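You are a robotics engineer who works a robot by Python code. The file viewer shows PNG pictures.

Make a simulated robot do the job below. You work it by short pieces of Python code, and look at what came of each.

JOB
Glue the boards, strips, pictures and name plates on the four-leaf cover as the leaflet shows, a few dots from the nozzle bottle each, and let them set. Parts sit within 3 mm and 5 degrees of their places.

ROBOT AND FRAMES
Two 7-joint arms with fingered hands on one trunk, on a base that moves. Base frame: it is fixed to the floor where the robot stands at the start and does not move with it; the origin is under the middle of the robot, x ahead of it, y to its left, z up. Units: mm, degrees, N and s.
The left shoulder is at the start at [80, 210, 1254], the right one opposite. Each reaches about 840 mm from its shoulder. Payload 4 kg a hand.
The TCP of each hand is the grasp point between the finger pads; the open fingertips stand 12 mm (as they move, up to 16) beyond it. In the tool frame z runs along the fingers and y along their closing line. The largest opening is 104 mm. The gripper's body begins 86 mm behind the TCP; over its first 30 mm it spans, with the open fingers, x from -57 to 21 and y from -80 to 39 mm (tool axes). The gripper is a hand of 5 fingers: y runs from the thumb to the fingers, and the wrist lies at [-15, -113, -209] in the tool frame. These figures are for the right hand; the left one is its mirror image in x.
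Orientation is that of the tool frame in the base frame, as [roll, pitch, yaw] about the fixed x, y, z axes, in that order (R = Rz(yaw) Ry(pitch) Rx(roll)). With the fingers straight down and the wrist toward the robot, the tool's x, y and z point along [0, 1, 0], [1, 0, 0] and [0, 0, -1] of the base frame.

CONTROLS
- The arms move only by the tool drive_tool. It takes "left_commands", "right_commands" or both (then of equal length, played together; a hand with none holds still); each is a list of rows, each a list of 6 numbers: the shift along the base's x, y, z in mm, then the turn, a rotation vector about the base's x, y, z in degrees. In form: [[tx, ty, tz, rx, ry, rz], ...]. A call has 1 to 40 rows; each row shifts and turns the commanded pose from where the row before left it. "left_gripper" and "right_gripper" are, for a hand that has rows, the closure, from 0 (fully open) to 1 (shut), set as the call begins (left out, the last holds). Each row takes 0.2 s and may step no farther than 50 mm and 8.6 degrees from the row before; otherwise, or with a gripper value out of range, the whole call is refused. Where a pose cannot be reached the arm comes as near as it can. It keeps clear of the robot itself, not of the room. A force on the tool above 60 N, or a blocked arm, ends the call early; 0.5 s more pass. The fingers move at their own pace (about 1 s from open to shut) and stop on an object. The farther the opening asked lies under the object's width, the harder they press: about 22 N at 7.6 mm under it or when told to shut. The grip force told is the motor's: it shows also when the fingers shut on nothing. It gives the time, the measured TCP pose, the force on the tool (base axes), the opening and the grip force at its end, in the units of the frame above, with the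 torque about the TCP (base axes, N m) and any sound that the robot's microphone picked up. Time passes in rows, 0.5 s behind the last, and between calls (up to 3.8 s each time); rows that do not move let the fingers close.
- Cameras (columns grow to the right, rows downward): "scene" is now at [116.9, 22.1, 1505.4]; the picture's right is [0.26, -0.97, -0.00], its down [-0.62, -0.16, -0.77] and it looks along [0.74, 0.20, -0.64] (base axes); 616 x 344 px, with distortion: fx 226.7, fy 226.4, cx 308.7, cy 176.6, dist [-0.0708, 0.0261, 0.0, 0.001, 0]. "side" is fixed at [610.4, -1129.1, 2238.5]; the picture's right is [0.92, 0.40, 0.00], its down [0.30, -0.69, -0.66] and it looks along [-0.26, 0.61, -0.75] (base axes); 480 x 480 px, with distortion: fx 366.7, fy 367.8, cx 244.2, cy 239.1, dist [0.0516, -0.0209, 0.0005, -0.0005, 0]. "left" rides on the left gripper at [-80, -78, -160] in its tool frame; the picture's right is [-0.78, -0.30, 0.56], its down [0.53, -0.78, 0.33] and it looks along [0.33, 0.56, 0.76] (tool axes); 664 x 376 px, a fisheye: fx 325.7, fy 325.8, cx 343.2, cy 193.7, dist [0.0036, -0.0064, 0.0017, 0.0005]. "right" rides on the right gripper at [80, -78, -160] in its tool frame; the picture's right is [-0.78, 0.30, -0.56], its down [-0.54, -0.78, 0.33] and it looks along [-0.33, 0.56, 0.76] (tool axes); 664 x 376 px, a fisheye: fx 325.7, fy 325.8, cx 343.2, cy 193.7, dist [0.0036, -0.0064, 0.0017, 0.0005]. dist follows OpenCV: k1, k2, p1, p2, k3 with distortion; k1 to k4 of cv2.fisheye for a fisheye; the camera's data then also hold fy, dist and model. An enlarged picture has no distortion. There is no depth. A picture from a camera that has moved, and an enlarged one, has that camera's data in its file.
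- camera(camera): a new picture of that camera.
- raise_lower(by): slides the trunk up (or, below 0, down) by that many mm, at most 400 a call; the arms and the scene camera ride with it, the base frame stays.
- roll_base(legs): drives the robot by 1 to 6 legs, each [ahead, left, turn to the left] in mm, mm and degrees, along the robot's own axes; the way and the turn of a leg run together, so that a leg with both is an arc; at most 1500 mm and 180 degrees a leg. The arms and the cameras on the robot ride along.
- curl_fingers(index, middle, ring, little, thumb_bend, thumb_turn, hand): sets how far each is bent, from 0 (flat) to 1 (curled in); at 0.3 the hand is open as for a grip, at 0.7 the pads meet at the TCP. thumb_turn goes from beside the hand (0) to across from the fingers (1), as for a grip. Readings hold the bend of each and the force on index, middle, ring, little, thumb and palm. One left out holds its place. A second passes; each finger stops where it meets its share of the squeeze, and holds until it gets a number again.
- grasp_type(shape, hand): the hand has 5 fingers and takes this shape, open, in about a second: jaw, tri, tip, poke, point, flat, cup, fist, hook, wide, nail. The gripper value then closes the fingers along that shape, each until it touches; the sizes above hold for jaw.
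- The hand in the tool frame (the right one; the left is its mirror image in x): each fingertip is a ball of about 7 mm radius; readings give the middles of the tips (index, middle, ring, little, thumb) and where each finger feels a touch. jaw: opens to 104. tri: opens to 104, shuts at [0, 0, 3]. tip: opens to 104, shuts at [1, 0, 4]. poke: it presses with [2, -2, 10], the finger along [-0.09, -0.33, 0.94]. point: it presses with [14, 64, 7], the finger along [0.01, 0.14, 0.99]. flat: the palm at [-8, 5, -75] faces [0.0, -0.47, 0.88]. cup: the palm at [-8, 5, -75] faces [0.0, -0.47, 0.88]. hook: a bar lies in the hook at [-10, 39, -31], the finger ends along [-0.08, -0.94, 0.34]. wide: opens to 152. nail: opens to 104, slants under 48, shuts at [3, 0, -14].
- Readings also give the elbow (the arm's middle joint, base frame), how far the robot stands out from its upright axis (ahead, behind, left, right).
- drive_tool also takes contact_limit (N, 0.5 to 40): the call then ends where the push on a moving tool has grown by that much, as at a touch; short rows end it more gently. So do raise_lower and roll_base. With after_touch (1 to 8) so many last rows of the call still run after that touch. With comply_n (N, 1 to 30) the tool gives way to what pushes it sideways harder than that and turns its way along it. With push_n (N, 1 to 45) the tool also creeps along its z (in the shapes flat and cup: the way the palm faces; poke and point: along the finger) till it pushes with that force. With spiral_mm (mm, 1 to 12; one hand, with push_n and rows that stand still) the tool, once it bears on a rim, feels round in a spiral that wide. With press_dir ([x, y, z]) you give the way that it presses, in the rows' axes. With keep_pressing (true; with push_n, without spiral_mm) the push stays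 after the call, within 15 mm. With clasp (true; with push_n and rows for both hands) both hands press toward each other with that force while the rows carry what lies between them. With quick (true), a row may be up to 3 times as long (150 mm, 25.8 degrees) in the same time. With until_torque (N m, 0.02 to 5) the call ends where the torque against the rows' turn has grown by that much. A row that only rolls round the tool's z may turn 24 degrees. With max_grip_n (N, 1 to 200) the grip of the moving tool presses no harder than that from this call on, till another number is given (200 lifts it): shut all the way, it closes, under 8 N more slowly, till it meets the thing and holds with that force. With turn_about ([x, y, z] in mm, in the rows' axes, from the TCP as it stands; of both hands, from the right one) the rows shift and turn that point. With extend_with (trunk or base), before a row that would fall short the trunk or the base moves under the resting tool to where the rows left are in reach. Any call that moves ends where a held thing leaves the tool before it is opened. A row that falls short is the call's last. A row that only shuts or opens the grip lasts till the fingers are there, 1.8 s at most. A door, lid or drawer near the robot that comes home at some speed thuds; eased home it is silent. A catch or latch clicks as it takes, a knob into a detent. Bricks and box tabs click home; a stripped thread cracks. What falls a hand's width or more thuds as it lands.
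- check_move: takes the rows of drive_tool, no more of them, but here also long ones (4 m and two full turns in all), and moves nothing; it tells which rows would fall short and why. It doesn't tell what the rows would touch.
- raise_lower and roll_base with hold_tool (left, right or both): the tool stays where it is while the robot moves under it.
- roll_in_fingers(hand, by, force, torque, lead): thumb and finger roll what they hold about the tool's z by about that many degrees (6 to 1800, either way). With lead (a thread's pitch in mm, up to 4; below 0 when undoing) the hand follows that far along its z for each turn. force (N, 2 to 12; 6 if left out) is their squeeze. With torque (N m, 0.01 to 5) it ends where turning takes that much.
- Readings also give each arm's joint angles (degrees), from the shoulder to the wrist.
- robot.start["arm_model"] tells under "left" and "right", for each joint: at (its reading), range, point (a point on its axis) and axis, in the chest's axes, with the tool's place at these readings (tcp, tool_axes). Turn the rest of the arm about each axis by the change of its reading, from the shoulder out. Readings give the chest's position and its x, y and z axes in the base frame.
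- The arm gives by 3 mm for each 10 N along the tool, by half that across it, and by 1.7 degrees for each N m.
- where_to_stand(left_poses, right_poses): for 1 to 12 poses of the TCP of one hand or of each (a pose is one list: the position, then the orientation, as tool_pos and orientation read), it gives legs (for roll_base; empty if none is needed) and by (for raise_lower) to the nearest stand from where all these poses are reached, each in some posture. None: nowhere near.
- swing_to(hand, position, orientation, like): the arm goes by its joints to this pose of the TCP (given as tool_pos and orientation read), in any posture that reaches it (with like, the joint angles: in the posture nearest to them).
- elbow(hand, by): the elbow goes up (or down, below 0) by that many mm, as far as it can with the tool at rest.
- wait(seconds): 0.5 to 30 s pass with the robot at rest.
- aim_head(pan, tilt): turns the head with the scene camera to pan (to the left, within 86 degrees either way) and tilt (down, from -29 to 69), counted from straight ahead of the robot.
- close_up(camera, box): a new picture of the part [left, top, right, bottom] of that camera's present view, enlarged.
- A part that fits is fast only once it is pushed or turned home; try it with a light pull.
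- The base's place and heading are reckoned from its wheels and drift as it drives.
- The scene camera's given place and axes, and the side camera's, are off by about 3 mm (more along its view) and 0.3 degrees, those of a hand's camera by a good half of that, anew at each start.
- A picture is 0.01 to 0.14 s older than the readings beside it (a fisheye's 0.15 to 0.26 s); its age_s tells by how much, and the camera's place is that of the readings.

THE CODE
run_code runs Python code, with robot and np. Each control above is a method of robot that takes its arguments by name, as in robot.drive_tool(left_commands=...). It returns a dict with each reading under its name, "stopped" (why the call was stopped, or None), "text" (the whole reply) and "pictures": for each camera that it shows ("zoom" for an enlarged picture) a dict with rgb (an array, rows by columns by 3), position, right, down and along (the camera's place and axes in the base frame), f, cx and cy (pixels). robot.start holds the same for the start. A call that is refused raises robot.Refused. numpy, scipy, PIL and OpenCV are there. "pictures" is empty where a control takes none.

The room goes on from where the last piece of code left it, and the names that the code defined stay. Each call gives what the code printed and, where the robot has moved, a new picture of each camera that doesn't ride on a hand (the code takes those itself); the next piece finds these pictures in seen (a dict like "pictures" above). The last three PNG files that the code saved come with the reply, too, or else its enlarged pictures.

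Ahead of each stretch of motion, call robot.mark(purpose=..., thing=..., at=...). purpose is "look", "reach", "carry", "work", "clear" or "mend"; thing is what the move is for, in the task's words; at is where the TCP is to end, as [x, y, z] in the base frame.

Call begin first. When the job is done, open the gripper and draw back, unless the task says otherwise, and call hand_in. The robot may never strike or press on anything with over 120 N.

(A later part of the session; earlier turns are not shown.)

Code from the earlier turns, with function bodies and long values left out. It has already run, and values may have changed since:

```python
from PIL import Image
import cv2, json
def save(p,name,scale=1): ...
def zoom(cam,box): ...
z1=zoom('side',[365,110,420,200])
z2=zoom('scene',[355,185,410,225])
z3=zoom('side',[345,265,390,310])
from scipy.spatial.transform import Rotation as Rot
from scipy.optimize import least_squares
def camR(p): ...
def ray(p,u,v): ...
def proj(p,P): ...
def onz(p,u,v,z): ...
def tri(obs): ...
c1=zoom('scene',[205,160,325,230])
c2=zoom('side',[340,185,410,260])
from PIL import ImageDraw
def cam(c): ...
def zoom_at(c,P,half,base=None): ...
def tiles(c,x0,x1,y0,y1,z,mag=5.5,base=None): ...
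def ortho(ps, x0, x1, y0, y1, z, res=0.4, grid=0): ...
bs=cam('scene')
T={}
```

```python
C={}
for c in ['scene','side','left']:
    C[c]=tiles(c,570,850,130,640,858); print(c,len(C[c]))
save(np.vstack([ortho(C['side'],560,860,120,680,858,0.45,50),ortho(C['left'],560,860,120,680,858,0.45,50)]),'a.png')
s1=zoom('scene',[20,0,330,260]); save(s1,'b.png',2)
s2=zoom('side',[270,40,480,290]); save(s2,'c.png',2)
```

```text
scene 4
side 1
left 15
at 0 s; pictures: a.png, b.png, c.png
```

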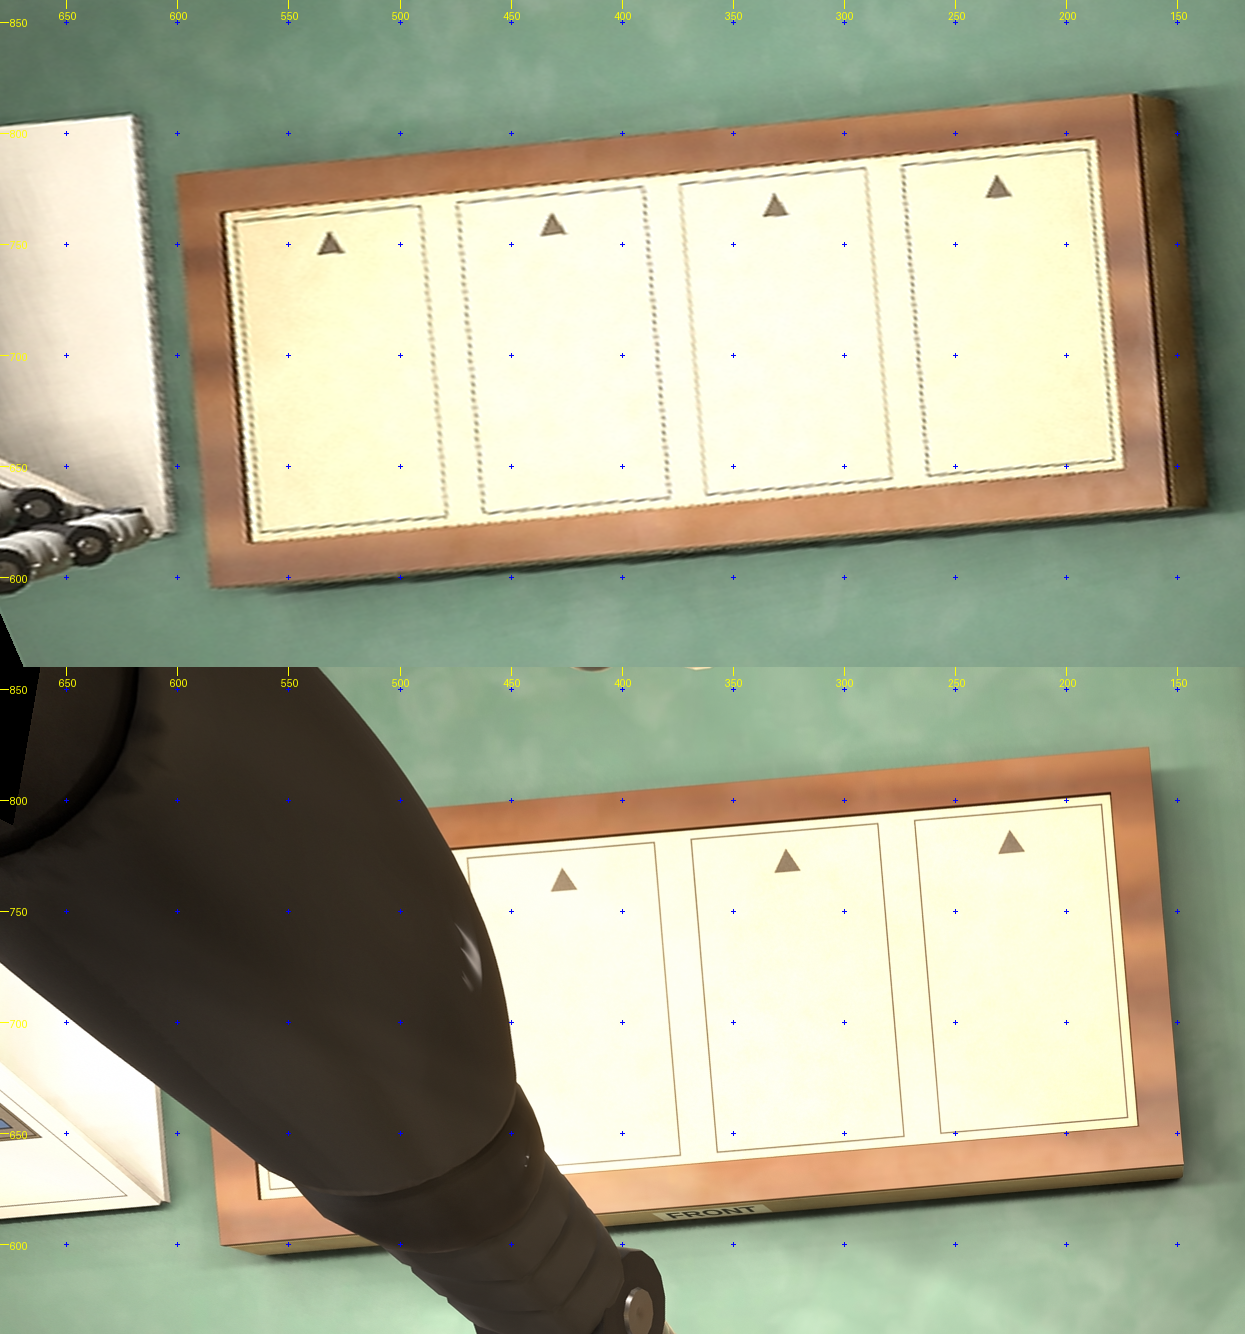

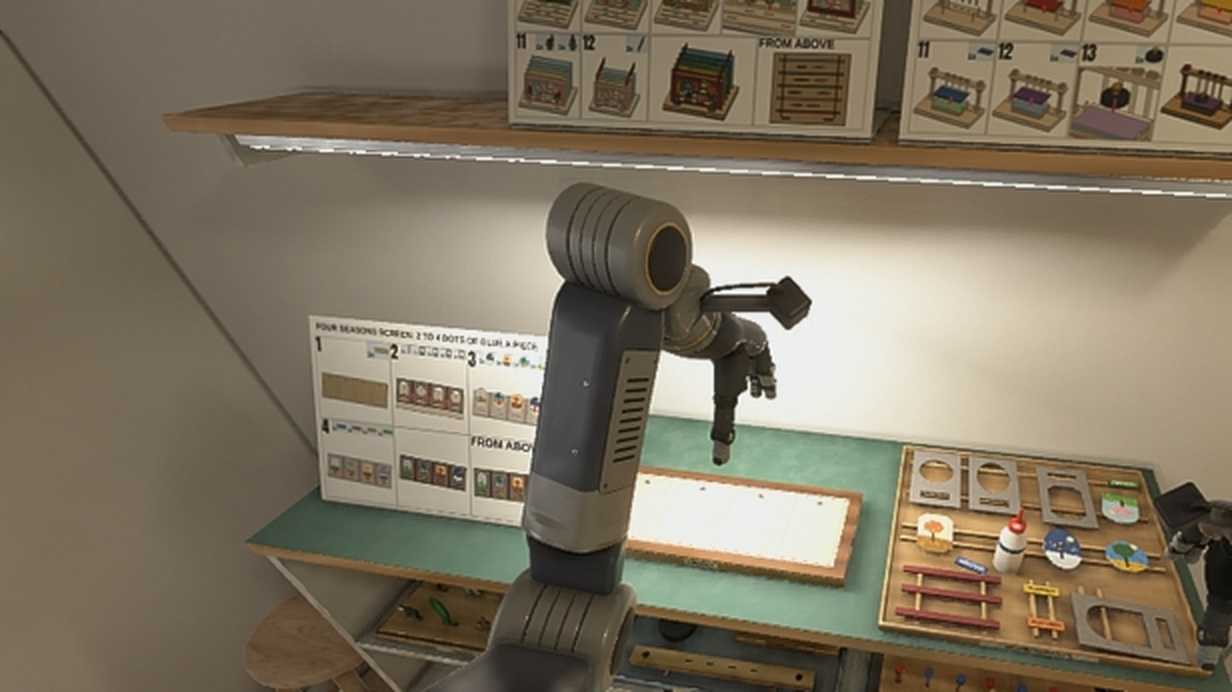

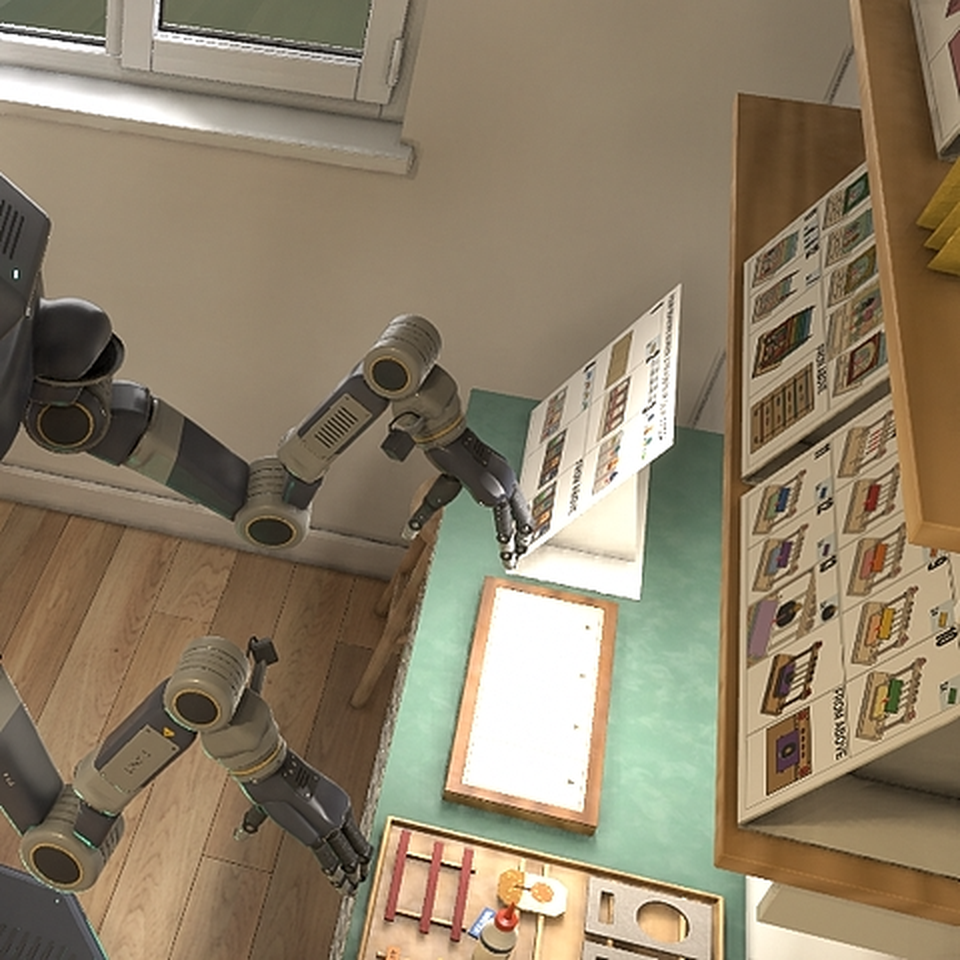

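```python
def gray(im): return cv2.cvtColor(im,cv2.COLOR_RGB2GRAY).astype(np.float32)
def feat(im):
    g=cv2.cvtColor(im,cv2.COLOR_RGB2LAB).astype(np.float32)
    return cv2.GaussianBlur(g,(0,0),1.5)-cv2.GaussianBlur(g,(0,0),8)
def match(ref,oth,P,hx,hy,srch=14,res=0.25,off=(0,0)):
    x,y,z=P
    A=feat(ortho(ref,x-hx-4,x+hx+4,y-hy-4,y+hy+4,z,res)); m=int(4/res); A=A[m:-m,m:-m]
    B=feat(ortho(oth,x+off[0]-hx-srch,x+off[0]+hx+srch,y+off[1]-hy-srch,y+off[1]+hy+srch,z,res))
    S=cv2.matchTemplate(B,A,cv2.TM_CCOEFF_NORMED); i,j=np.unravel_index(S.argmax(),S.shape)
    def sub(a,b,c): 
        d=a-2*b+c; return 0 if d==0 else 0.5*(a-c)/d
    di=sub(S[i-1,j],S[i,j],S[i+1,j]) if 0<i<S.shape[0]-1 else 0; dj=sub(S[i,j-1],S[i,j],S[i,j+1]) if 0<j<S.shape[1]-1 else 0
    return np.array([x+off[0]+srch-(i+di)*res,y+off[1]+srch-(j+dj)*res,z]),float(S.max())
F={'autumn_pic':((760,43,853),16,16),'winter_pic':((782,-149,853),16,16),'summer_pic':((790,-243,853),16,16),'spring_t':((965,-257,853),5,18),'summer_t':((691,-120,853),5,18),'autumn_t':((634,-126,853),5,18)}
OBS=[]  # (point name, camera, view pose, direction in camera frame, sigma)
def addobs(name,c,p,X,sig=0.3):
    d=np.array(X)-p['position']; n=np.linalg.norm(d); OBS.append(dict(n=name,c=c,pos=np.array(p['position']),R=camR(p),d=camR(p).T@(d/n),sig=sig,ep=0))
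for n,(P,hx,hy) in F.items():
    addobs(n,'scene',T['scene'][0],P)
    for c in ['side','right','left']:
        X,s=match(T['scene'],T[c],P,hx,hy); print(n,c,X-P,round(s,2))
        if s>0.6: addobs(n,c,T[c][0],X)
for k,P in enumerate([(750,531,858),(759,432,858),(767.5,331.5,858),(775.5,231,858)]):
    n='tri%d'%k; addobs(n,'side',C['side'][0],P)
    for c in ['scene','left']:
        X,s=match(C['side'],C[c],P,8,9,srch=10); print(n,c,X-P,round(s,2))
        if s>0.7: addobs(n,c,C[c][0],X)
```

```text
autumn_pic side [-2.18  0.39  0.  ] 0.96
autumn_pic right [ 5.96 -3.32  0.  ] 0.97
autumn_pic left [ 3.56 -8.38  0.  ] 0.96
winter_pic side [-0.84  0.34  0.  ] 0.98
winter_pic right [ 6.76 -5.63  0.  ] 0.97
winter_pic left [  5.27 -10.34   0.  ] 0.98
summer_pic side [-0.07  0.05  0.  ] 0.97
summer_pic right [ 7.08 -6.94  0.  ] 0.93
summer_pic left [  6.12 -11.72   0.  ] 0.98
spring_t side [-0.16  0.25  0.  ] 0.89
spring_t right [ 9.39 -7.39  0.  ] 0.91
spring_t left [  8.07 -11.92   0.  ] 0.93
summer_t side [-0.61  0.27  0.  ] 0.96
summer_t right [ 5.99 -5.25  0.  ] 0.95
summer_t left [ 4.5  -9.99  0.  ] 0.96
autumn_t side [-0.61  0.18  0.  ] 0.96
autumn_t right [ 5.36 -5.33  0.  ] 0.93
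autumn_t left [  3.97 -10.08   0.  ] 0.96
tri0 scene [4.32 2.93 0.  ] 0.96
tri0 left [-0.08 -4.74  0.  ] 0.16
tri1 scene [3.63 2.15 0.  ] 0.96
tri1 left [ 5.12 -4.77  0.  ] 0.96
tri2 scene [2.94 1.57 0.  ] 0.96
tri2 left [ 5.16 -5.27  0.  ] 0.96
tri3 scene [2.23 1.1  0.  ] 0.97
tri3 left [ 5.19 -5.85  0.  ] 0.97
at 0 s; pictures: none, as the robot has not moved
```

```python
CAMS=['scene','side','left','right']
PRI={'scene':(2.0,0.2),'side':(2.0,0.2),'left':(1.1,0.12),'right':(1.1,0.12)}
COR={c:np.zeros(6) for c in CAMS}
def corpose(c,pos,R,cor=None):
    k=(cor or COR)[c]; return pos+R@k[:3], R@Rot.from_rotvec(np.radians(k[3:])).as_matrix()
def BA(OBS,groups,extra=None,verbose=True):
    names=sorted({o['n'] for o in OBS}); idx={n:i for i,n in enumerate(names)}
    X0=[]
    for n in names:
        A=np.eye(3)*1e-6;b=np.array([700,100,855])*1e-6
        for o in OBS:
            if o['n']==n:
                d=o['R']@o['d'];M=np.eye(3)-np.outer(d,d);A=A+M;b=b+M@o['pos']
        X0.append(np.linalg.solve(A,b))
    def unpack(v): return {c:v[6*i:6*i+6] for i,c in enumerate(CAMS)},v[24:].reshape(-1,3)
    def res(v):
        cor,X=unpack(v); r=[]
        for c in CAMS: r+=list(cor[c][:3]/(PRI[c][0]*np.array([1,1,1.6])))+list(cor[c][3:]/PRI[c][1])
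        for o in OBS:
            pos,R=corpose(o['c'],o['pos'],o['R'],cor); q=R.T@(X[idx[o['n']]]-pos); r+=list(np.cross(q,o['d'])/o['sig'])
        for g in groups:
            zz=np.array([X[idx[n],2] for n in g if n in idx]); r+=list((zz-zz.mean())/0.1)
        if extra: r+=list(extra({n:X[i] for n,i in idx.items()}))
        return np.array(r)
    s=least_squares(res,np.r_[np.zeros(24),np.ravel(X0)]); cor,X=unpack(s.x)
    cov=np.linalg.inv(s.jac.T@s.jac); sd=np.sqrt(np.diag(cov))
    if verbose:
        print('cost',2*s.cost,len(s.fun))
        for i,c in enumerate(CAMS): print(c,cor[c],sd[6*i:6*i+6])
        for n in names: print(n,X[idx[n]],sd[24+3*idx[n]:27+3*idx[n]])
    return cor,{n:X[i] for n,i in idx.items()}
cor,PT=BA(OBS,[['tri0','tri1','tri2','tri3'],['autumn_pic','winter_pic','summer_pic'],['summer_t','autumn_t','spring_t']])
COR.update(cor)
def fix(p,c):
    q=dict(p); pos,R=corpose(c,np.array(p['position'],float),camR(p)); q['position']=pos; q['right'],q['down'],q['along']=R.T; return q
```

```text
cost 11.020753706104262 139
scene [ 2.53 -2.61  0.94 -0.04  0.21 -0.23] [1.24 1.4  1.28 0.09 0.08 0.06]
side [-0.16 -0.13 -0.68 -0.04  0.06  0.06] [1.8  1.76 3.01 0.06 0.06 0.09]
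left [-0.06  0.41  0.54 -0.03 -0.04  0.09] [0.93 0.86 1.2  0.07 0.09 0.06]
right [-0.59  0.39 -0.33 -0.01 -0.   -0.08] [0.87 0.89 1.17 0.09 0.08 0.08]
autumn_pic [759.53  37.35 858.65] [1.29 1.02 1.58]
autumn_t [ 635.3  -130.92  858.57] [1.12 0.93 1.58]
spring_t [ 965.38 -261.71  858.6 ] [1.64 1.17 1.58]
summer_pic [ 791.01 -247.7   858.63] [1.34 1.07 1.58]
summer_t [ 692.05 -124.93  858.57] [1.18 0.95 1.58]
tri0 [752.57 524.2  862.38] [1.54 1.81 1.8 ]
tri1 [761.38 425.6  862.38] [1.48 1.62 1.8 ]
tri2 [769.68 325.51 862.38] [1.45 1.4  1.79]
tri3 [777.49 225.4  862.37] [1.42 1.22 1.79]
winter_pic [ 782.49 -153.83  858.64] [1.32 1.   1.58]
at 0 s; pictures: none, as the robot has not moved
```

```python
TF={c:[fix(p,c) for p in T[c]] for c in T}; CF={c:[fix(p,c) for p in C[c]] for c in C}
save(ortho(TF['right'],810,990,-300,110,858.6,0.25,20),'a.png')
save(ortho(TF['right'],590,830,-320,90,858.6,0.25,20),'b.png')
save(ortho(TF['left'],590,990,-320,110,858.6,0.3,20),'c.png')
```

```text
at 0 s; pictures: a.png, b.png, c.png
```

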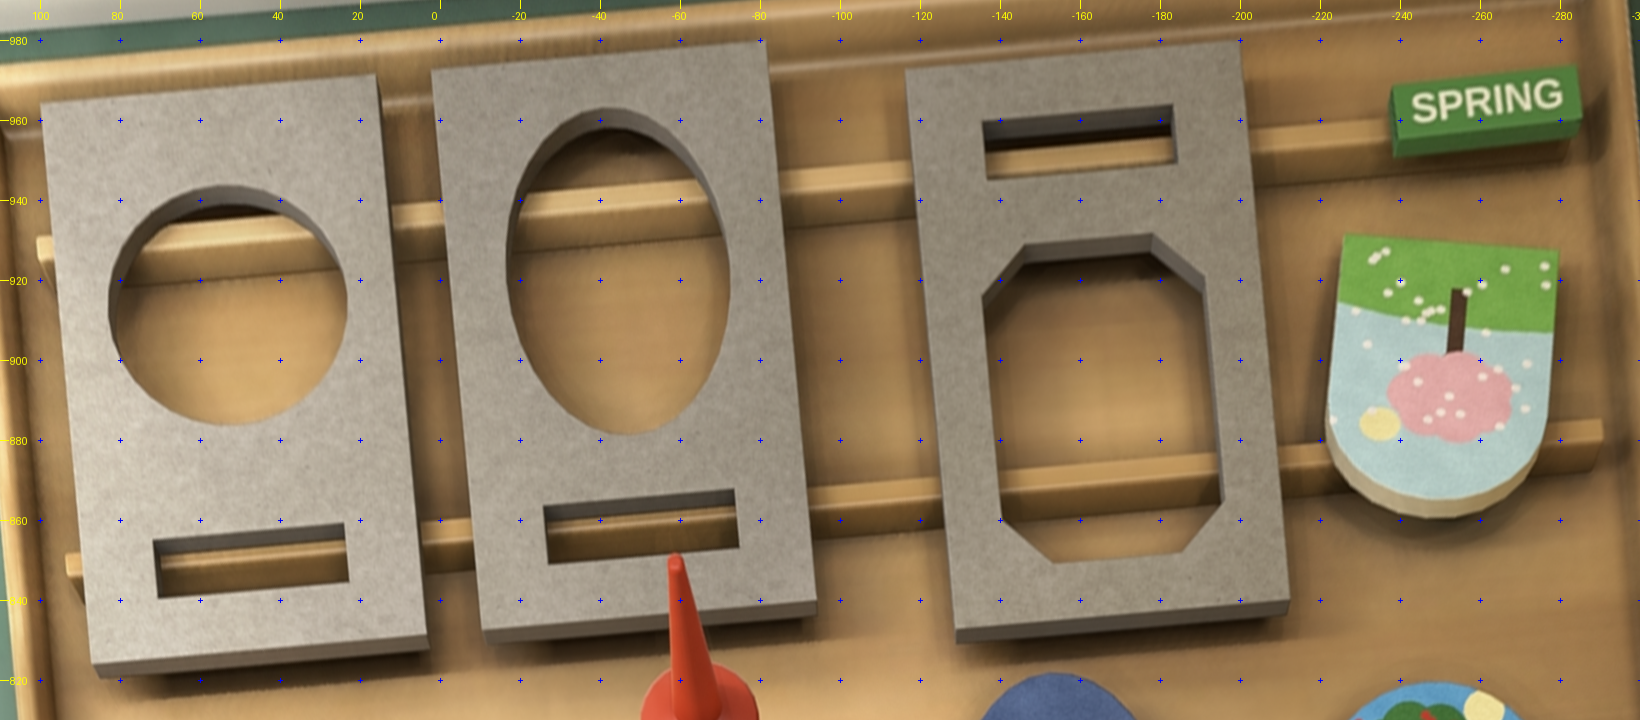

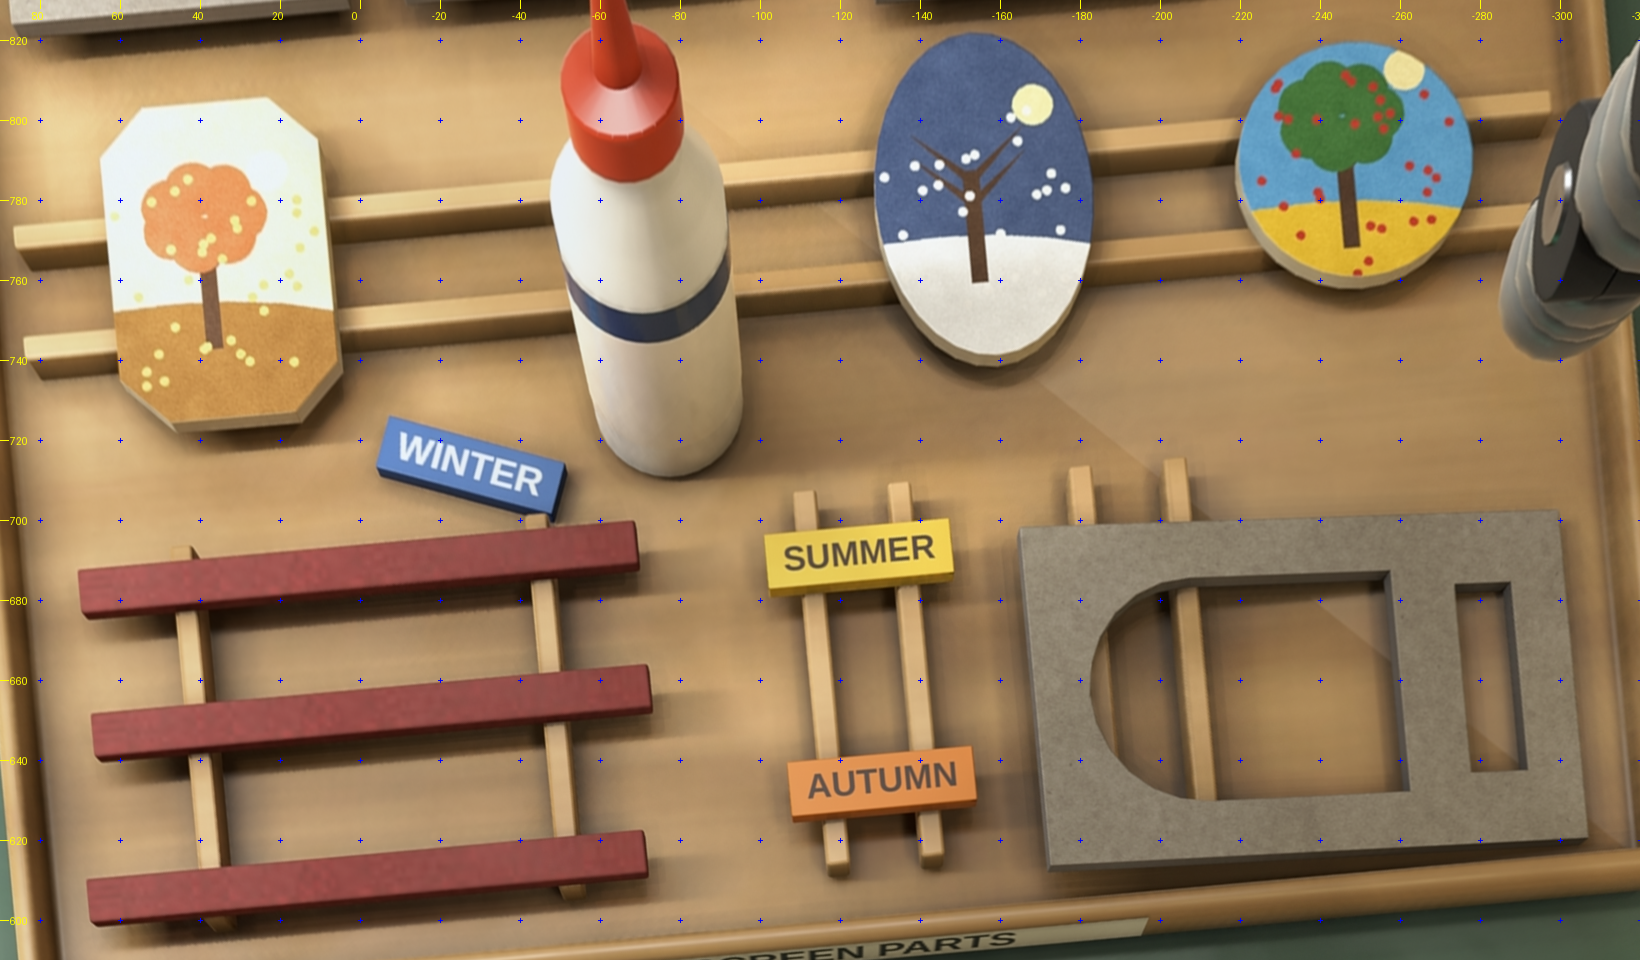

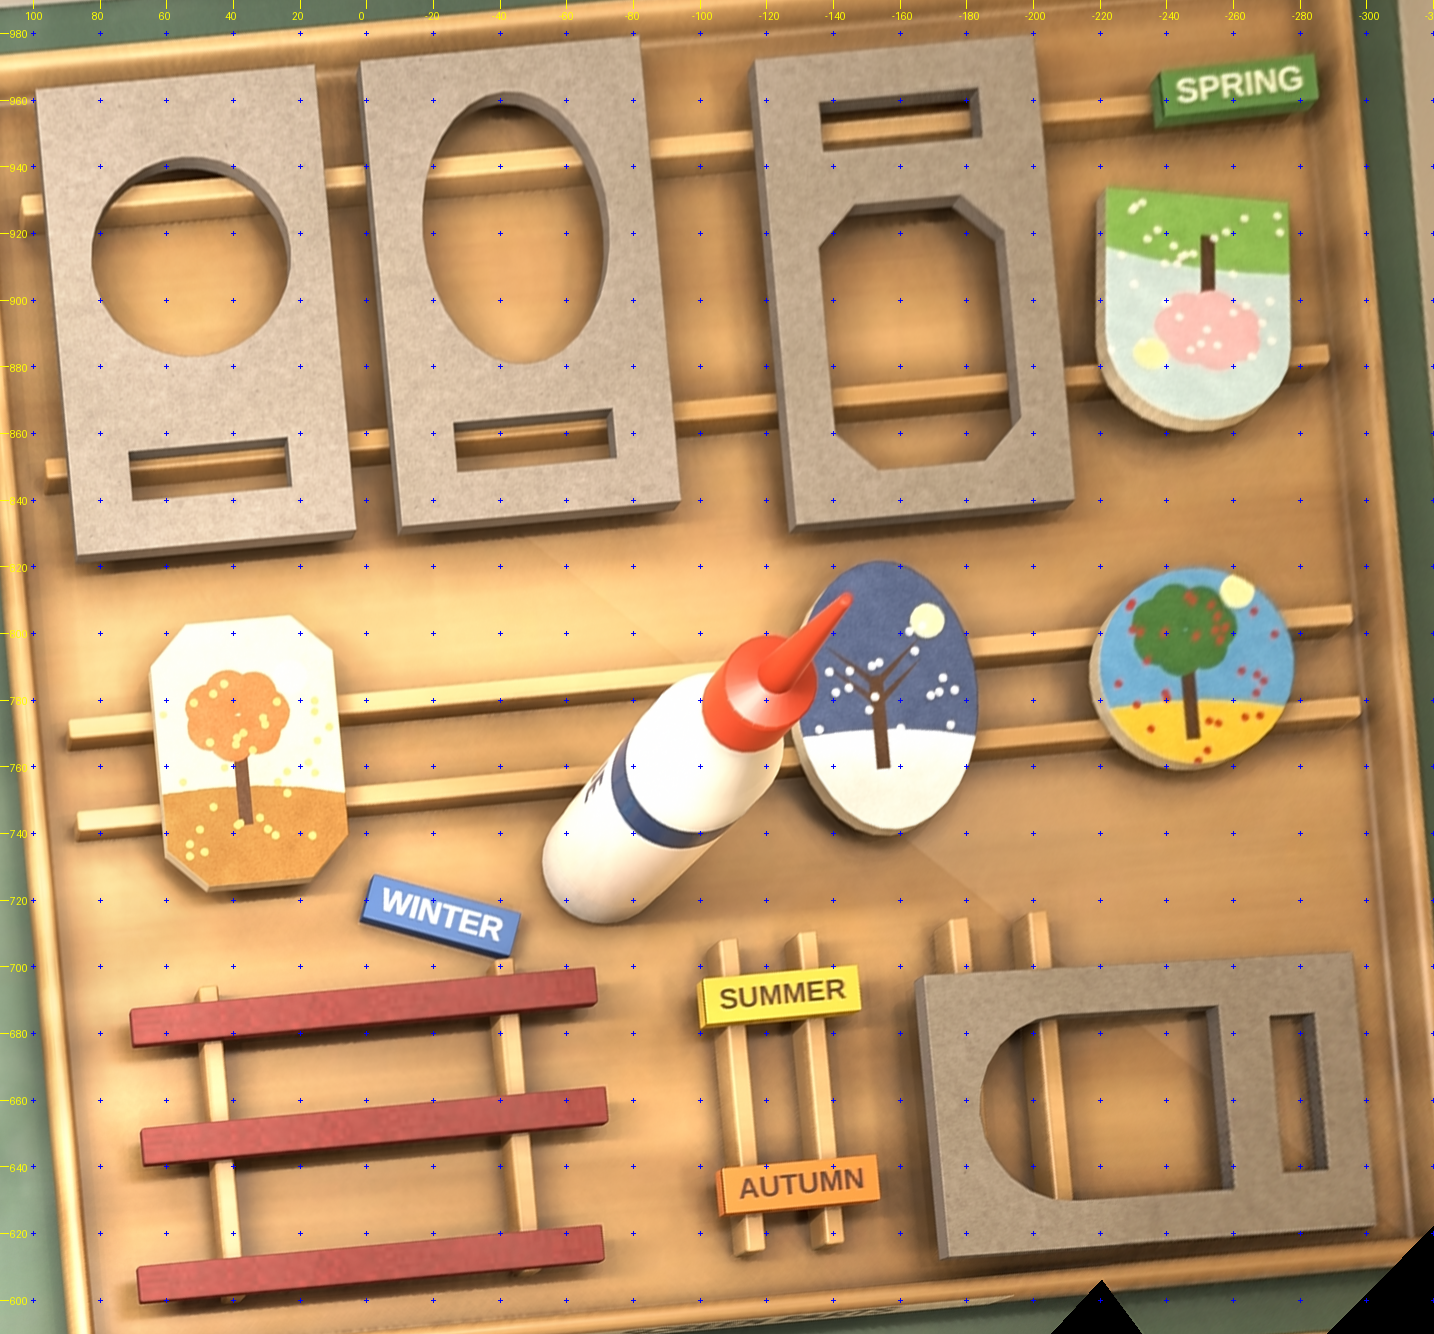

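```python
S1=fix(s1,'scene');S2=fix(s2,'side')
def t2(a,b): return tri([(S1,a[0]/2-.25,a[1]/2-.25),(S2,b[0]/2-.25,b[1]/2-.25)])
print('shelf corner',t2((164,116),(737,94)))
print('leaflet TL',t2((310,316),(681,284)),'BL',t2((322,500),(530,414)))
print('bench FL',t2((247,544),(472,389)))
Z1=fix(z1,'side'); 
print('leaflet BR',onz(Z1,228/2,850/2,843),'foot far',onz(Z1,602/2,924/2,843))
TL=t2((310,316),(681,284))[0]; print('TR',onz(Z1,692/2,497/2,TL[2]))
# bottle from right and left cameras
br=zoom_at('right',[735,-76,905],70); bl=zoom_at('left',[735,-76,905],70)
save(np.vstack([br['rgb'],bl['rgb']]),'a.png',2)
q=zoom('side',[170,230,340,400]); save(q,'b.png',2)
print(robot.start['text'][:300])
```

```text
shelf corner (array([ 716.91, 1058.24, 1381.12]), [0.3, 0.3])
leaflet TL (array([ 735.82, 1052.07, 1105.79]), [0.0, 0.0]) BL (array([ 583.91, 1035.73,  845.96]), [2.5, 2.5])
bench FL (array([ 480.49, 1071.48,  839.92]), [1.3, 1.3])
leaflet BR [624.37 619.05 843.  ] foot far [814.51 638.21 843.  ]
TR [ 774.21  630.33 1105.79]
clock: 0.0
left_tool_pos: [562.1, 236.4, 1169.8]
left_orientation: [-179.9, 0.0, 90.1]
left_wrist_force: [0.5, 0.2, 0.3]
left_torque: [0.03, 0.01, 0.03]
left_grip_width: 103.5
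left_finger_force: 0.0
left_shape: jaw
left_bend: [0.3, 0.3, 0.3, 0.3, 0.3, 0.97]
left_finger forces: [0.1, 0.1, 0.0, 0.1, 0
at 0 s; pictures: b.png
```

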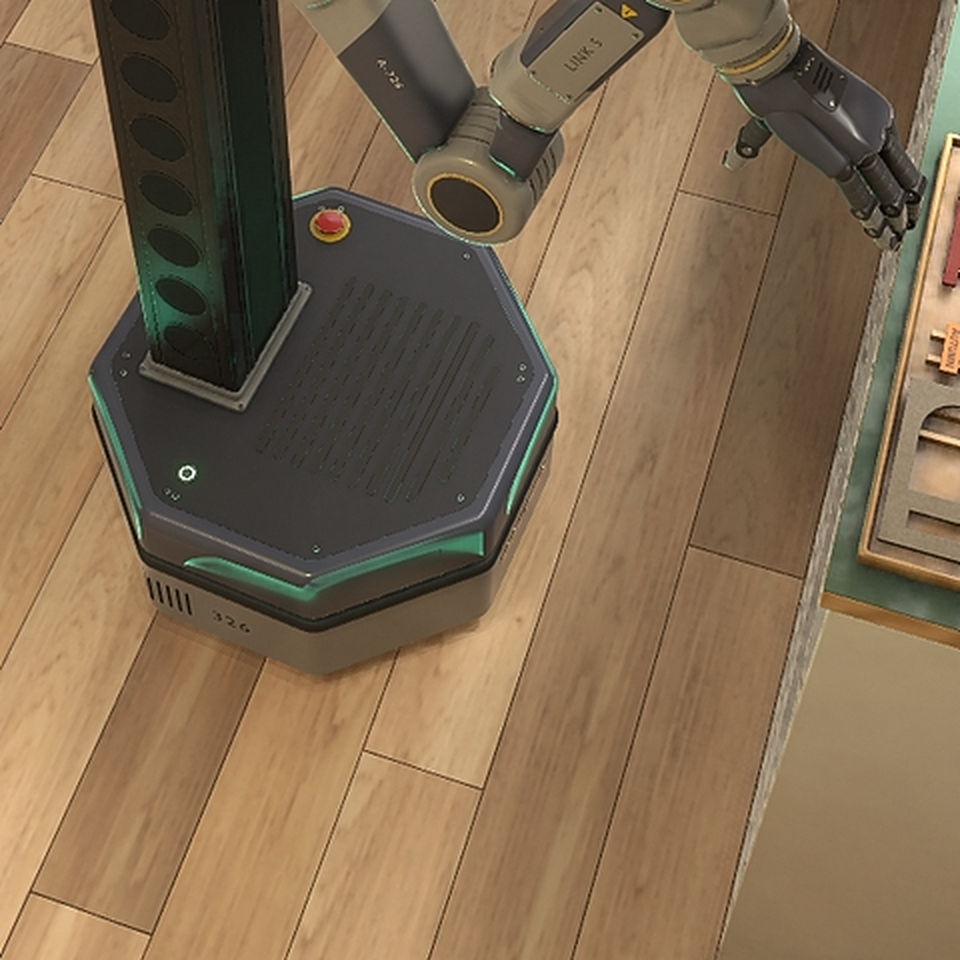

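View /workdir/runs/start0/a.png

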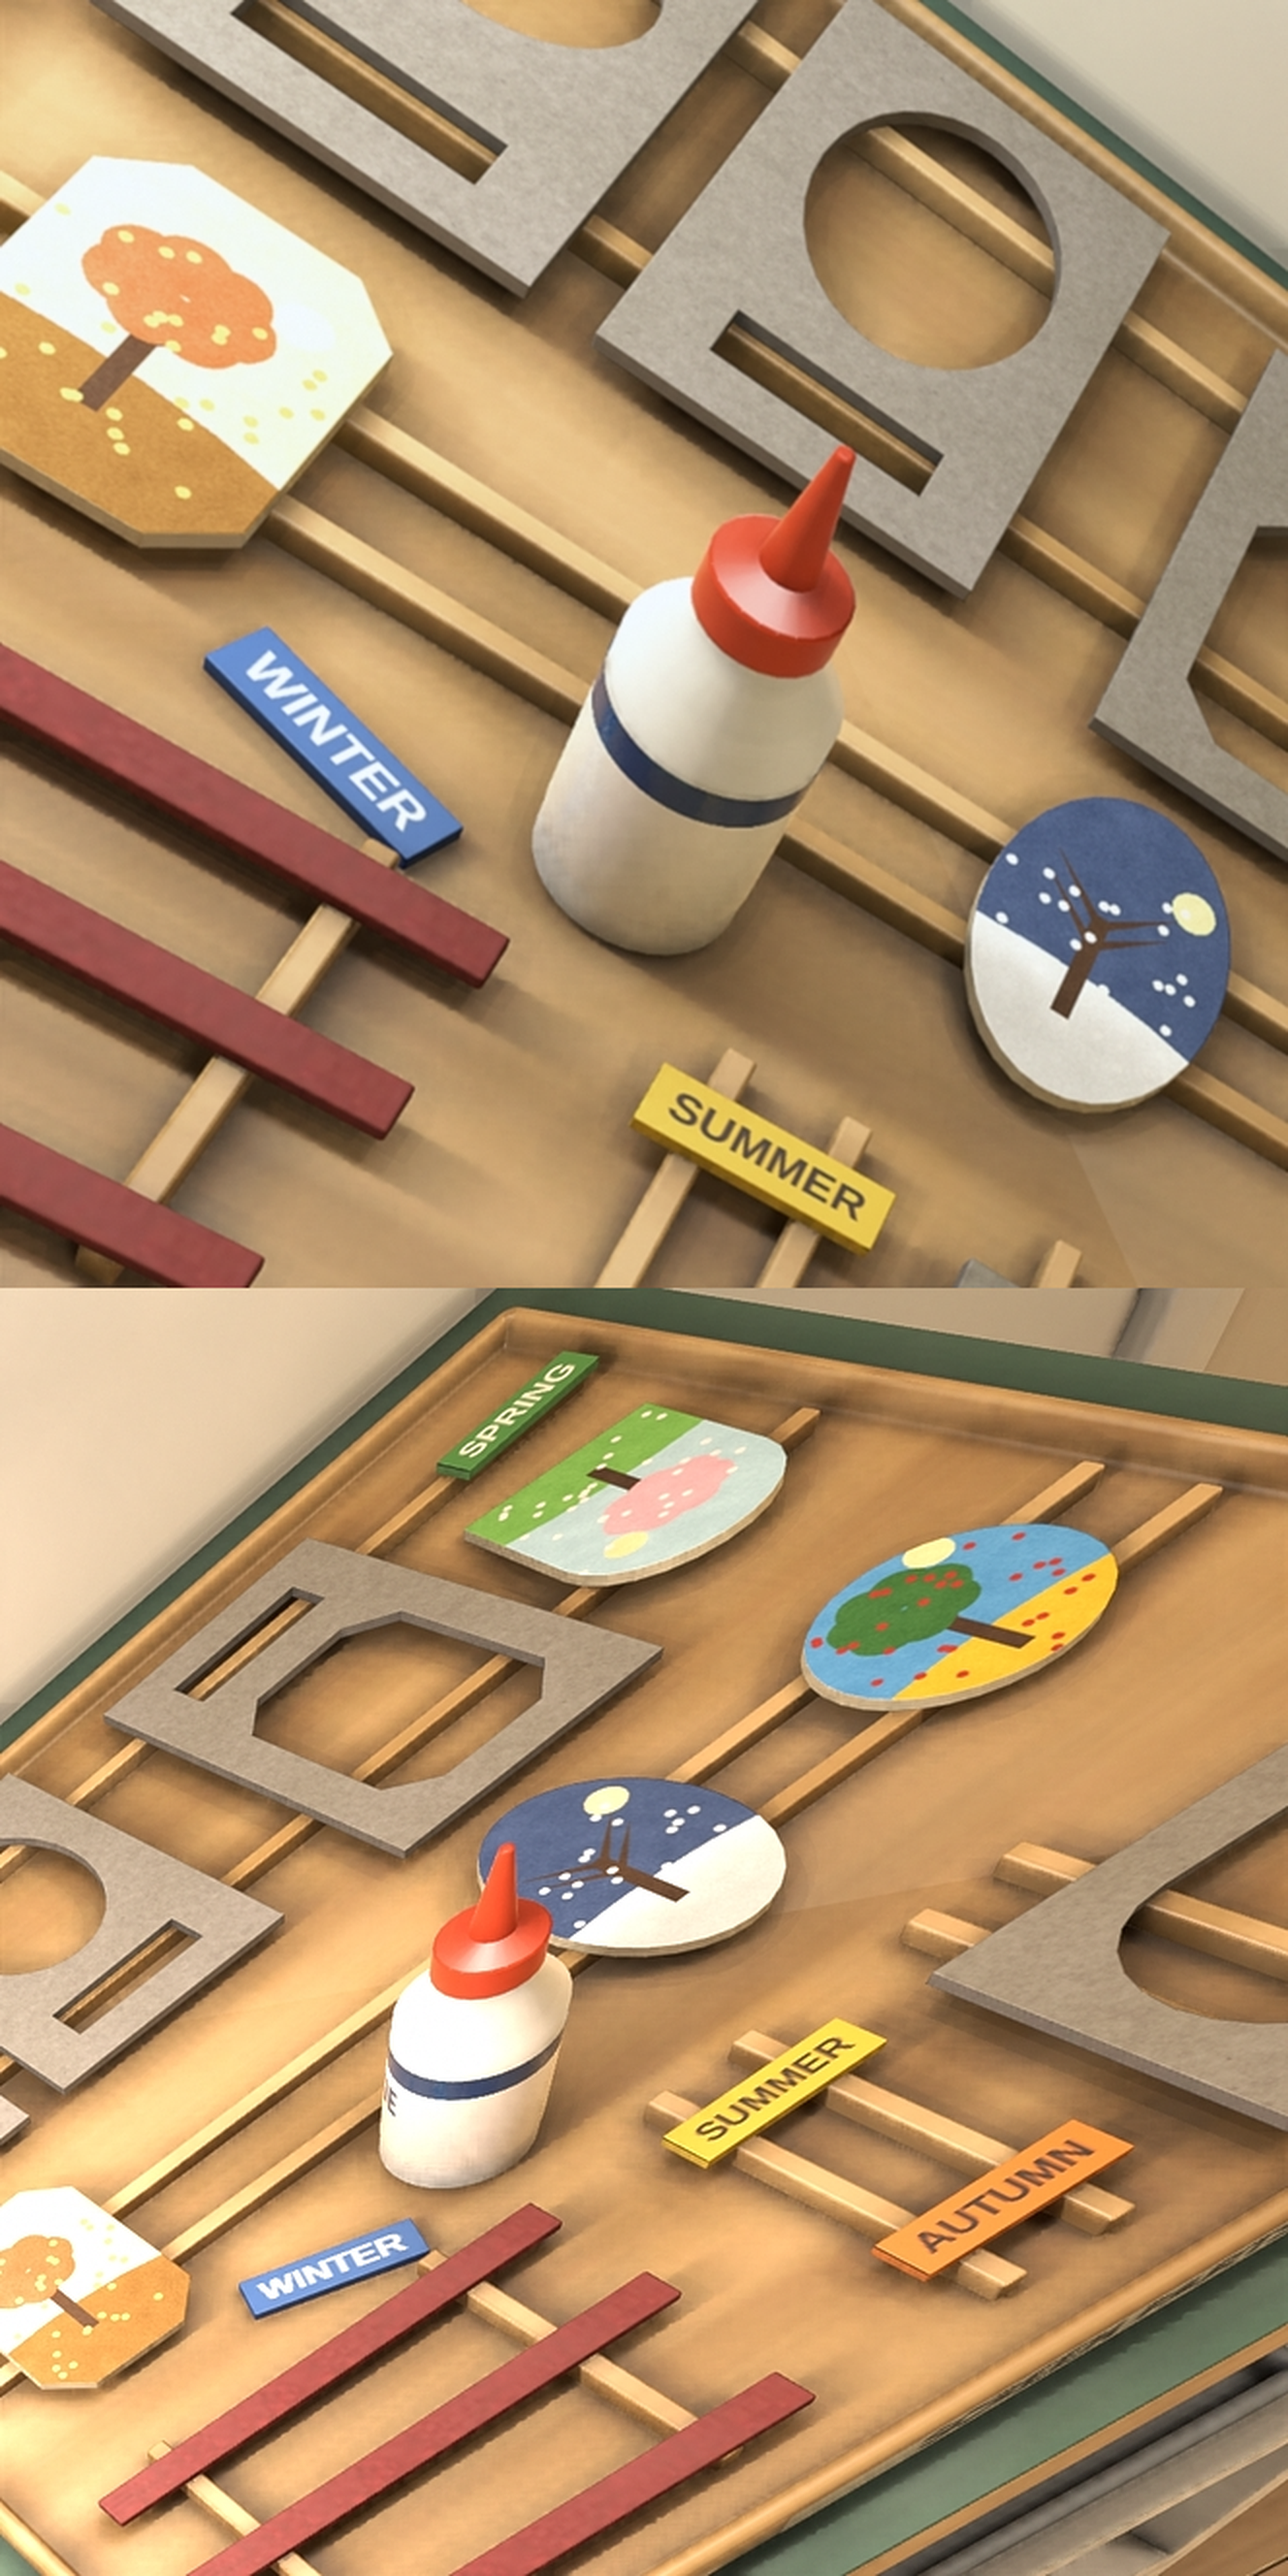

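```python
from scipy.ndimage import map_coordinates
def poly_pts(V,step=2.0,trim=1.0):
    V=np.array(V,float); P=[];N=[]
    for i in range(len(V)):
        a,b=V[i],V[(i+1)%len(V)]; L=np.linalg.norm(b-a); t=(b-a)/L
        ss=np.arange(trim,L-trim+1e-6,step) if L>3*trim else [L/2]
        for s in ss: P.append(a+t*s); N.append([t[1],-t[0]])
    return np.array(P),np.array(N)
def rect(a,b): return [(a/2,-b/2),(a/2,b/2),(-a/2,b/2),(-a/2,-b/2)]
def ell(a,b,n=100): t=np.linspace(0,2*np.pi,n,endpoint=False); return list(zip(a/2*np.cos(t),b/2*np.sin(t)))
def octa(a,b,c): return [(a/2,-b/2+c),(a/2,b/2-c),(a/2-c,b/2),(-a/2+c,b/2),(-a/2,b/2-c),(-a/2,-b/2+c),(-a/2+c,-b/2),(a/2-c,-b/2)]
def arch(a,b): t=np.linspace(-np.pi/2,np.pi/2,40); return list(zip(a/2-b/2+b/2*np.cos(t),b/2*np.sin(t)))+[(-a/2,b/2),(-a/2,-b/2)]
def sh(V,da): return [(a+da,b) for a,b in V]
GEO=dict(wa=16.2,sa=-48.0,archL=82,ovalL=82,octL=82,ch=12)
def outlines(kind):
    g=GEO
    win={'arch':arch(g['archL'],56),'round':ell(60,60),'oct':octa(g['octL'],56,g['ch']),'oval':ell(g['ovalL'],56)}
    pic={'arch':arch(g['archL']-2,54),'round':ell(58,58),'oct':octa(g['octL']-2,54,g['ch']-.6),'oval':ell(g['ovalL']-2,54)}
    if kind.startswith('b_'): return [(rect(140,84),1),(sh(win[kind[2:]],g['wa']),-1),(sh(rect(15,48),g['sa']),-1)]
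    if kind.startswith('p_'): return [(pic[kind[2:]],1)]
    if kind.startswith('n_'): return [(rect(13,46),1)]
    if kind.startswith('s'): return [(rect(140,10),1)]
def model(kind):
    P=[];N=[];I=[]
    for k,(V,s) in enumerate(outlines(kind)):
        p,n=poly_pts(V,step=1.0 if kind[0]=='n' else 2.0); P.append(p);N.append(n*s);I+= [k]*len(p)
    P=np.vstack(P);N=np.vstack(N); return np.c_[P,np.zeros(len(P))],np.c_[N,np.zeros(len(N))],np.array(I)
def Rp(q): return Rot.from_euler('xyz',[q[5],q[4],q[3]],degrees=True).as_matrix()   # q: x,y,z(top),yaw,pitch,roll
def prep(p):
    if '_f' not in p: p['_f']=cv2.GaussianBlur(cv2.cvtColor(p['rgb'],cv2.COLOR_RGB2LAB).astype(np.float32),(0,0),0.7)
    return p['_f']
def edges(views,Pw,Nw,Rw,win,th=4.0,minc=6,maskf=None,sil=True):
    # returns observations of silhouette edges (top edge where the wall is hidden, bottom edge where it shows)
    out=[]
    for ps in views:
        pos=ps[0]['position']; vis=((pos-Pw)*Nw).sum(1)/np.linalg.norm(pos-Pw,axis=1)
        dz=np.where(vis>0,-th,0.)*(1 if sil else 0); Q=Pw+dz[:,None]*Rw[:,2]
        best=np.full(len(Q),-1.);bi=np.zeros(len(Q),int)
        for k,p in enumerate(ps):
            uv=proj(p,Q);H,W=p['rgb'].shape[:2]; m=np.minimum(np.minimum(uv[:,0],W-uv[:,0]),np.minimum(uv[:,1],H-uv[:,1]))
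            bi=np.where(m>best,k,bi);best=np.maximum(best,m)
        s=np.arange(-win-.5,win+.51,0.1)
        for k,p in enumerate(ps):
            ii=np.where((bi==k)&(best>8))[0]
            if maskf is not None and len(ii): ii=ii[maskf(p,Q[ii])]
            if not len(ii): continue
            S=Q[ii,None,:]+s[None,:,None]*Nw[ii,None,:]; uv=proj(p,S.reshape(-1,3)); f=prep(p)
            v=np.stack([map_coordinates(f[...,c],[uv[:,1],uv[:,0]],order=1,mode='nearest') for c in range(3)],-1).reshape(len(ii),len(s),3)
            g=np.linalg.norm((v[:,4:]-v[:,:-4])*[1,2,2],axis=2); ss=s[2:-2]
            j=(g*np.exp(-0.5*(ss/(win*1.0))**2)).argmax(1)
            for a,i in enumerate(ii):
                jj=j[a]
                while 0<jj<len(ss)-1 and max(g[a,jj-1],g[a,jj+1])>g[a,jj]: jj+=1 if g[a,jj+1]>g[a,jj-1] else -1
                if 0<jj<len(ss)-1 and g[a,jj]>minc*min(1,p['f']/np.linalg.norm(Q[i]-pos)/4):
                    out.append((i,dz[i],pos,Q[i]+ss[jj]*Nw[i],np.cross(Rw[:,2],Nw[i]),ss[jj],p['f']/np.linalg.norm(Q[i]-pos)))
    return out
def fit(kind,q0,views,free=(0,1,3),wins=(3,2,1.2,0.8),maskf=None,prior=None,mod=None,th=4.0,ret=False):
    P,N,I=mod or model(kind); q=np.array(q0,float); free=list(free)
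    for w in wins:
        R=Rp(q); ob=edges(views,P@R.T+q[:3],N@R.T,R,w,th=th,maskf=maskf)
        ii=np.array([o[0] for o in ob]); L=P[ii]+np.c_[np.zeros((len(ob),2)),[o[1] for o in ob]]
        C0=np.array([o[2] for o in ob]); X=np.array([o[3] for o in ob]); Tn=np.array([o[4] for o in ob])
        n=np.cross(X-C0,Tn); n/=np.linalg.norm(n,axis=1)[:,None]; wt=np.clip(np.array([o[6] for o in ob])/3,0.3,1)
        def res(v):
            qq=q.copy(); qq[free]=v; r=((L@Rp(qq).T+qq[:3]-X)*n).sum(1)*wt
            if prior is not None: r=np.r_[r,((qq-np.array(q0))/np.array(prior))[free]]
            return r
        s=least_squares(res,q[free],loss='cauchy',f_scale=max(0.12,w/5)); q[free]=s.x
    r=res(s.x)[:len(ob)]
    if ret: return q,ob,r,I[ii],P[ii],N[ii]
    return q,round(float(np.median(abs(r))),2),len(ob)
def draw(im,kind,q,x1,y1,res,z,pos,col=(255,0,255),mod=None):
    P,N,I=mod or model(kind); W=P@Rp(q).T+q[:3]; W=pos+(W-pos)*((z-pos[2])/(W[:,2]-pos[2]))[:,None]
    for w in W:
        r,c=int(round((x1-w[0])/res)),int(round((y1-w[1])/res))
        if 0<=r<im.shape[0]-1 and 0<=c<im.shape[1]-1: im[r,c]=col; im[r+1,c]=col; im[r,c+1]=col
ZT=858.6
Q0={'b_round':[897.8,51.5,ZT,5.2,0,0],'b_oval':[906,-46,ZT,5.2,0,0],'b_oct':[906.3,-164.2,ZT,185.2,0,0],'b_arch':[658.5,-233.5,855,94.5,-5,0],
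'p_oct':[764.5,35,ZT,4,0,0],'p_oval':[781.7,-156,ZT,4,0,0],'p_round':[790.3,-249,ZT,4,0,0],'p_arch':[902,-253,856.5,172,-9,0],
'n_summer':[691.6,-124.7,ZT,5,0,0],'n_autumn':[635,-130.4,ZT,5,0,0],'n_spring':[965.3,-261.2,ZT,5.6,0,0],'n_winter':[720,-27,850.6,-15,0,0],
's1':[688.5,0.6,ZT,95.2,0,0],'s2':[652.6,-2.6,ZT,95.2,0,0],'s3':[611.3,-1.6,ZT,95.2,0,0]}
V0=[TF['right'],TF['left'],TF['side'],TF['scene']]
PQ={}
for k,q in Q0.items():
    fr=(0,1,2,3,4) if k in('b_arch','p_arch') else (0,1,2,3) if k=='n_winter' else (0,1,3)
    PQ[k],m,n=fit(k,q,V0,free=fr,wins=(4,3,2,1.2,0.8) if len(fr)>3 else (1.5,1,0.8)); print(k,PQ[k],m,n)
im=ortho(TF['right'],590,990,-320,110,ZT,0.3)
for k in PQ: draw(im,k,PQ[k],990,110,0.3,ZT,TF['right'][0]['position'])
save(im,'a.png')
BR=fix(br,'right');BL=fix(bl,'left'); s=1328/1288/2
tip=tri([(BR,845*s,452*s),(BL,507*s,1846*s-664)]); print('tip',tip)
```

```text
b_round [897.37  51.51 858.6    5.17   0.     0.  ] 0.11 1472
b_oval [906.12 -45.9  858.6    5.15   0.     0.  ] 0.09 1458
b_oct [ 906.54 -164.39  858.6   185.16    0.      0.  ] 0.09 1547
b_arch [ 660.45 -237.62  856.29   95.33   -5.1     0.  ] 0.09 1472
p_oct [764.87  35.46 858.6    5.35   0.     0.  ] 0.18 452
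p_oval [ 781.91 -155.86  858.6     4.7     0.      0.  ] 0.1 385
p_round [ 790.65 -248.78  858.6     4.      0.      0.  ] 0.09 387
p_arch [ 900.02 -250.58  856.87  173.31   -8.89    0.  ] 0.11 423
n_summer [ 691.95 -124.67  858.6     5.17    0.      0.  ] 0.08 435
n_autumn [ 635.09 -130.34  858.6     5.23    0.      0.  ] 0.09 451
n_spring [ 964.98 -261.81  858.6     6.51    0.      0.  ] 0.07 398
n_winter [719.46 -25.35 851.18 -14.98   0.     0.  ] 0.07 437
s1 [688.89   0.69 858.6   95.11   0.     0.  ] 0.09 568
s2 [652.98  -2.55 858.6   95.12   0.     0.  ] 0.1 550
s3 [611.57  -1.49 858.6   95.14   0.     0.  ] 0.08 511
tip (array([736.75, -76.14, 964.94]), [0.0, 0.0])
at 0 s; pictures: a.png
```

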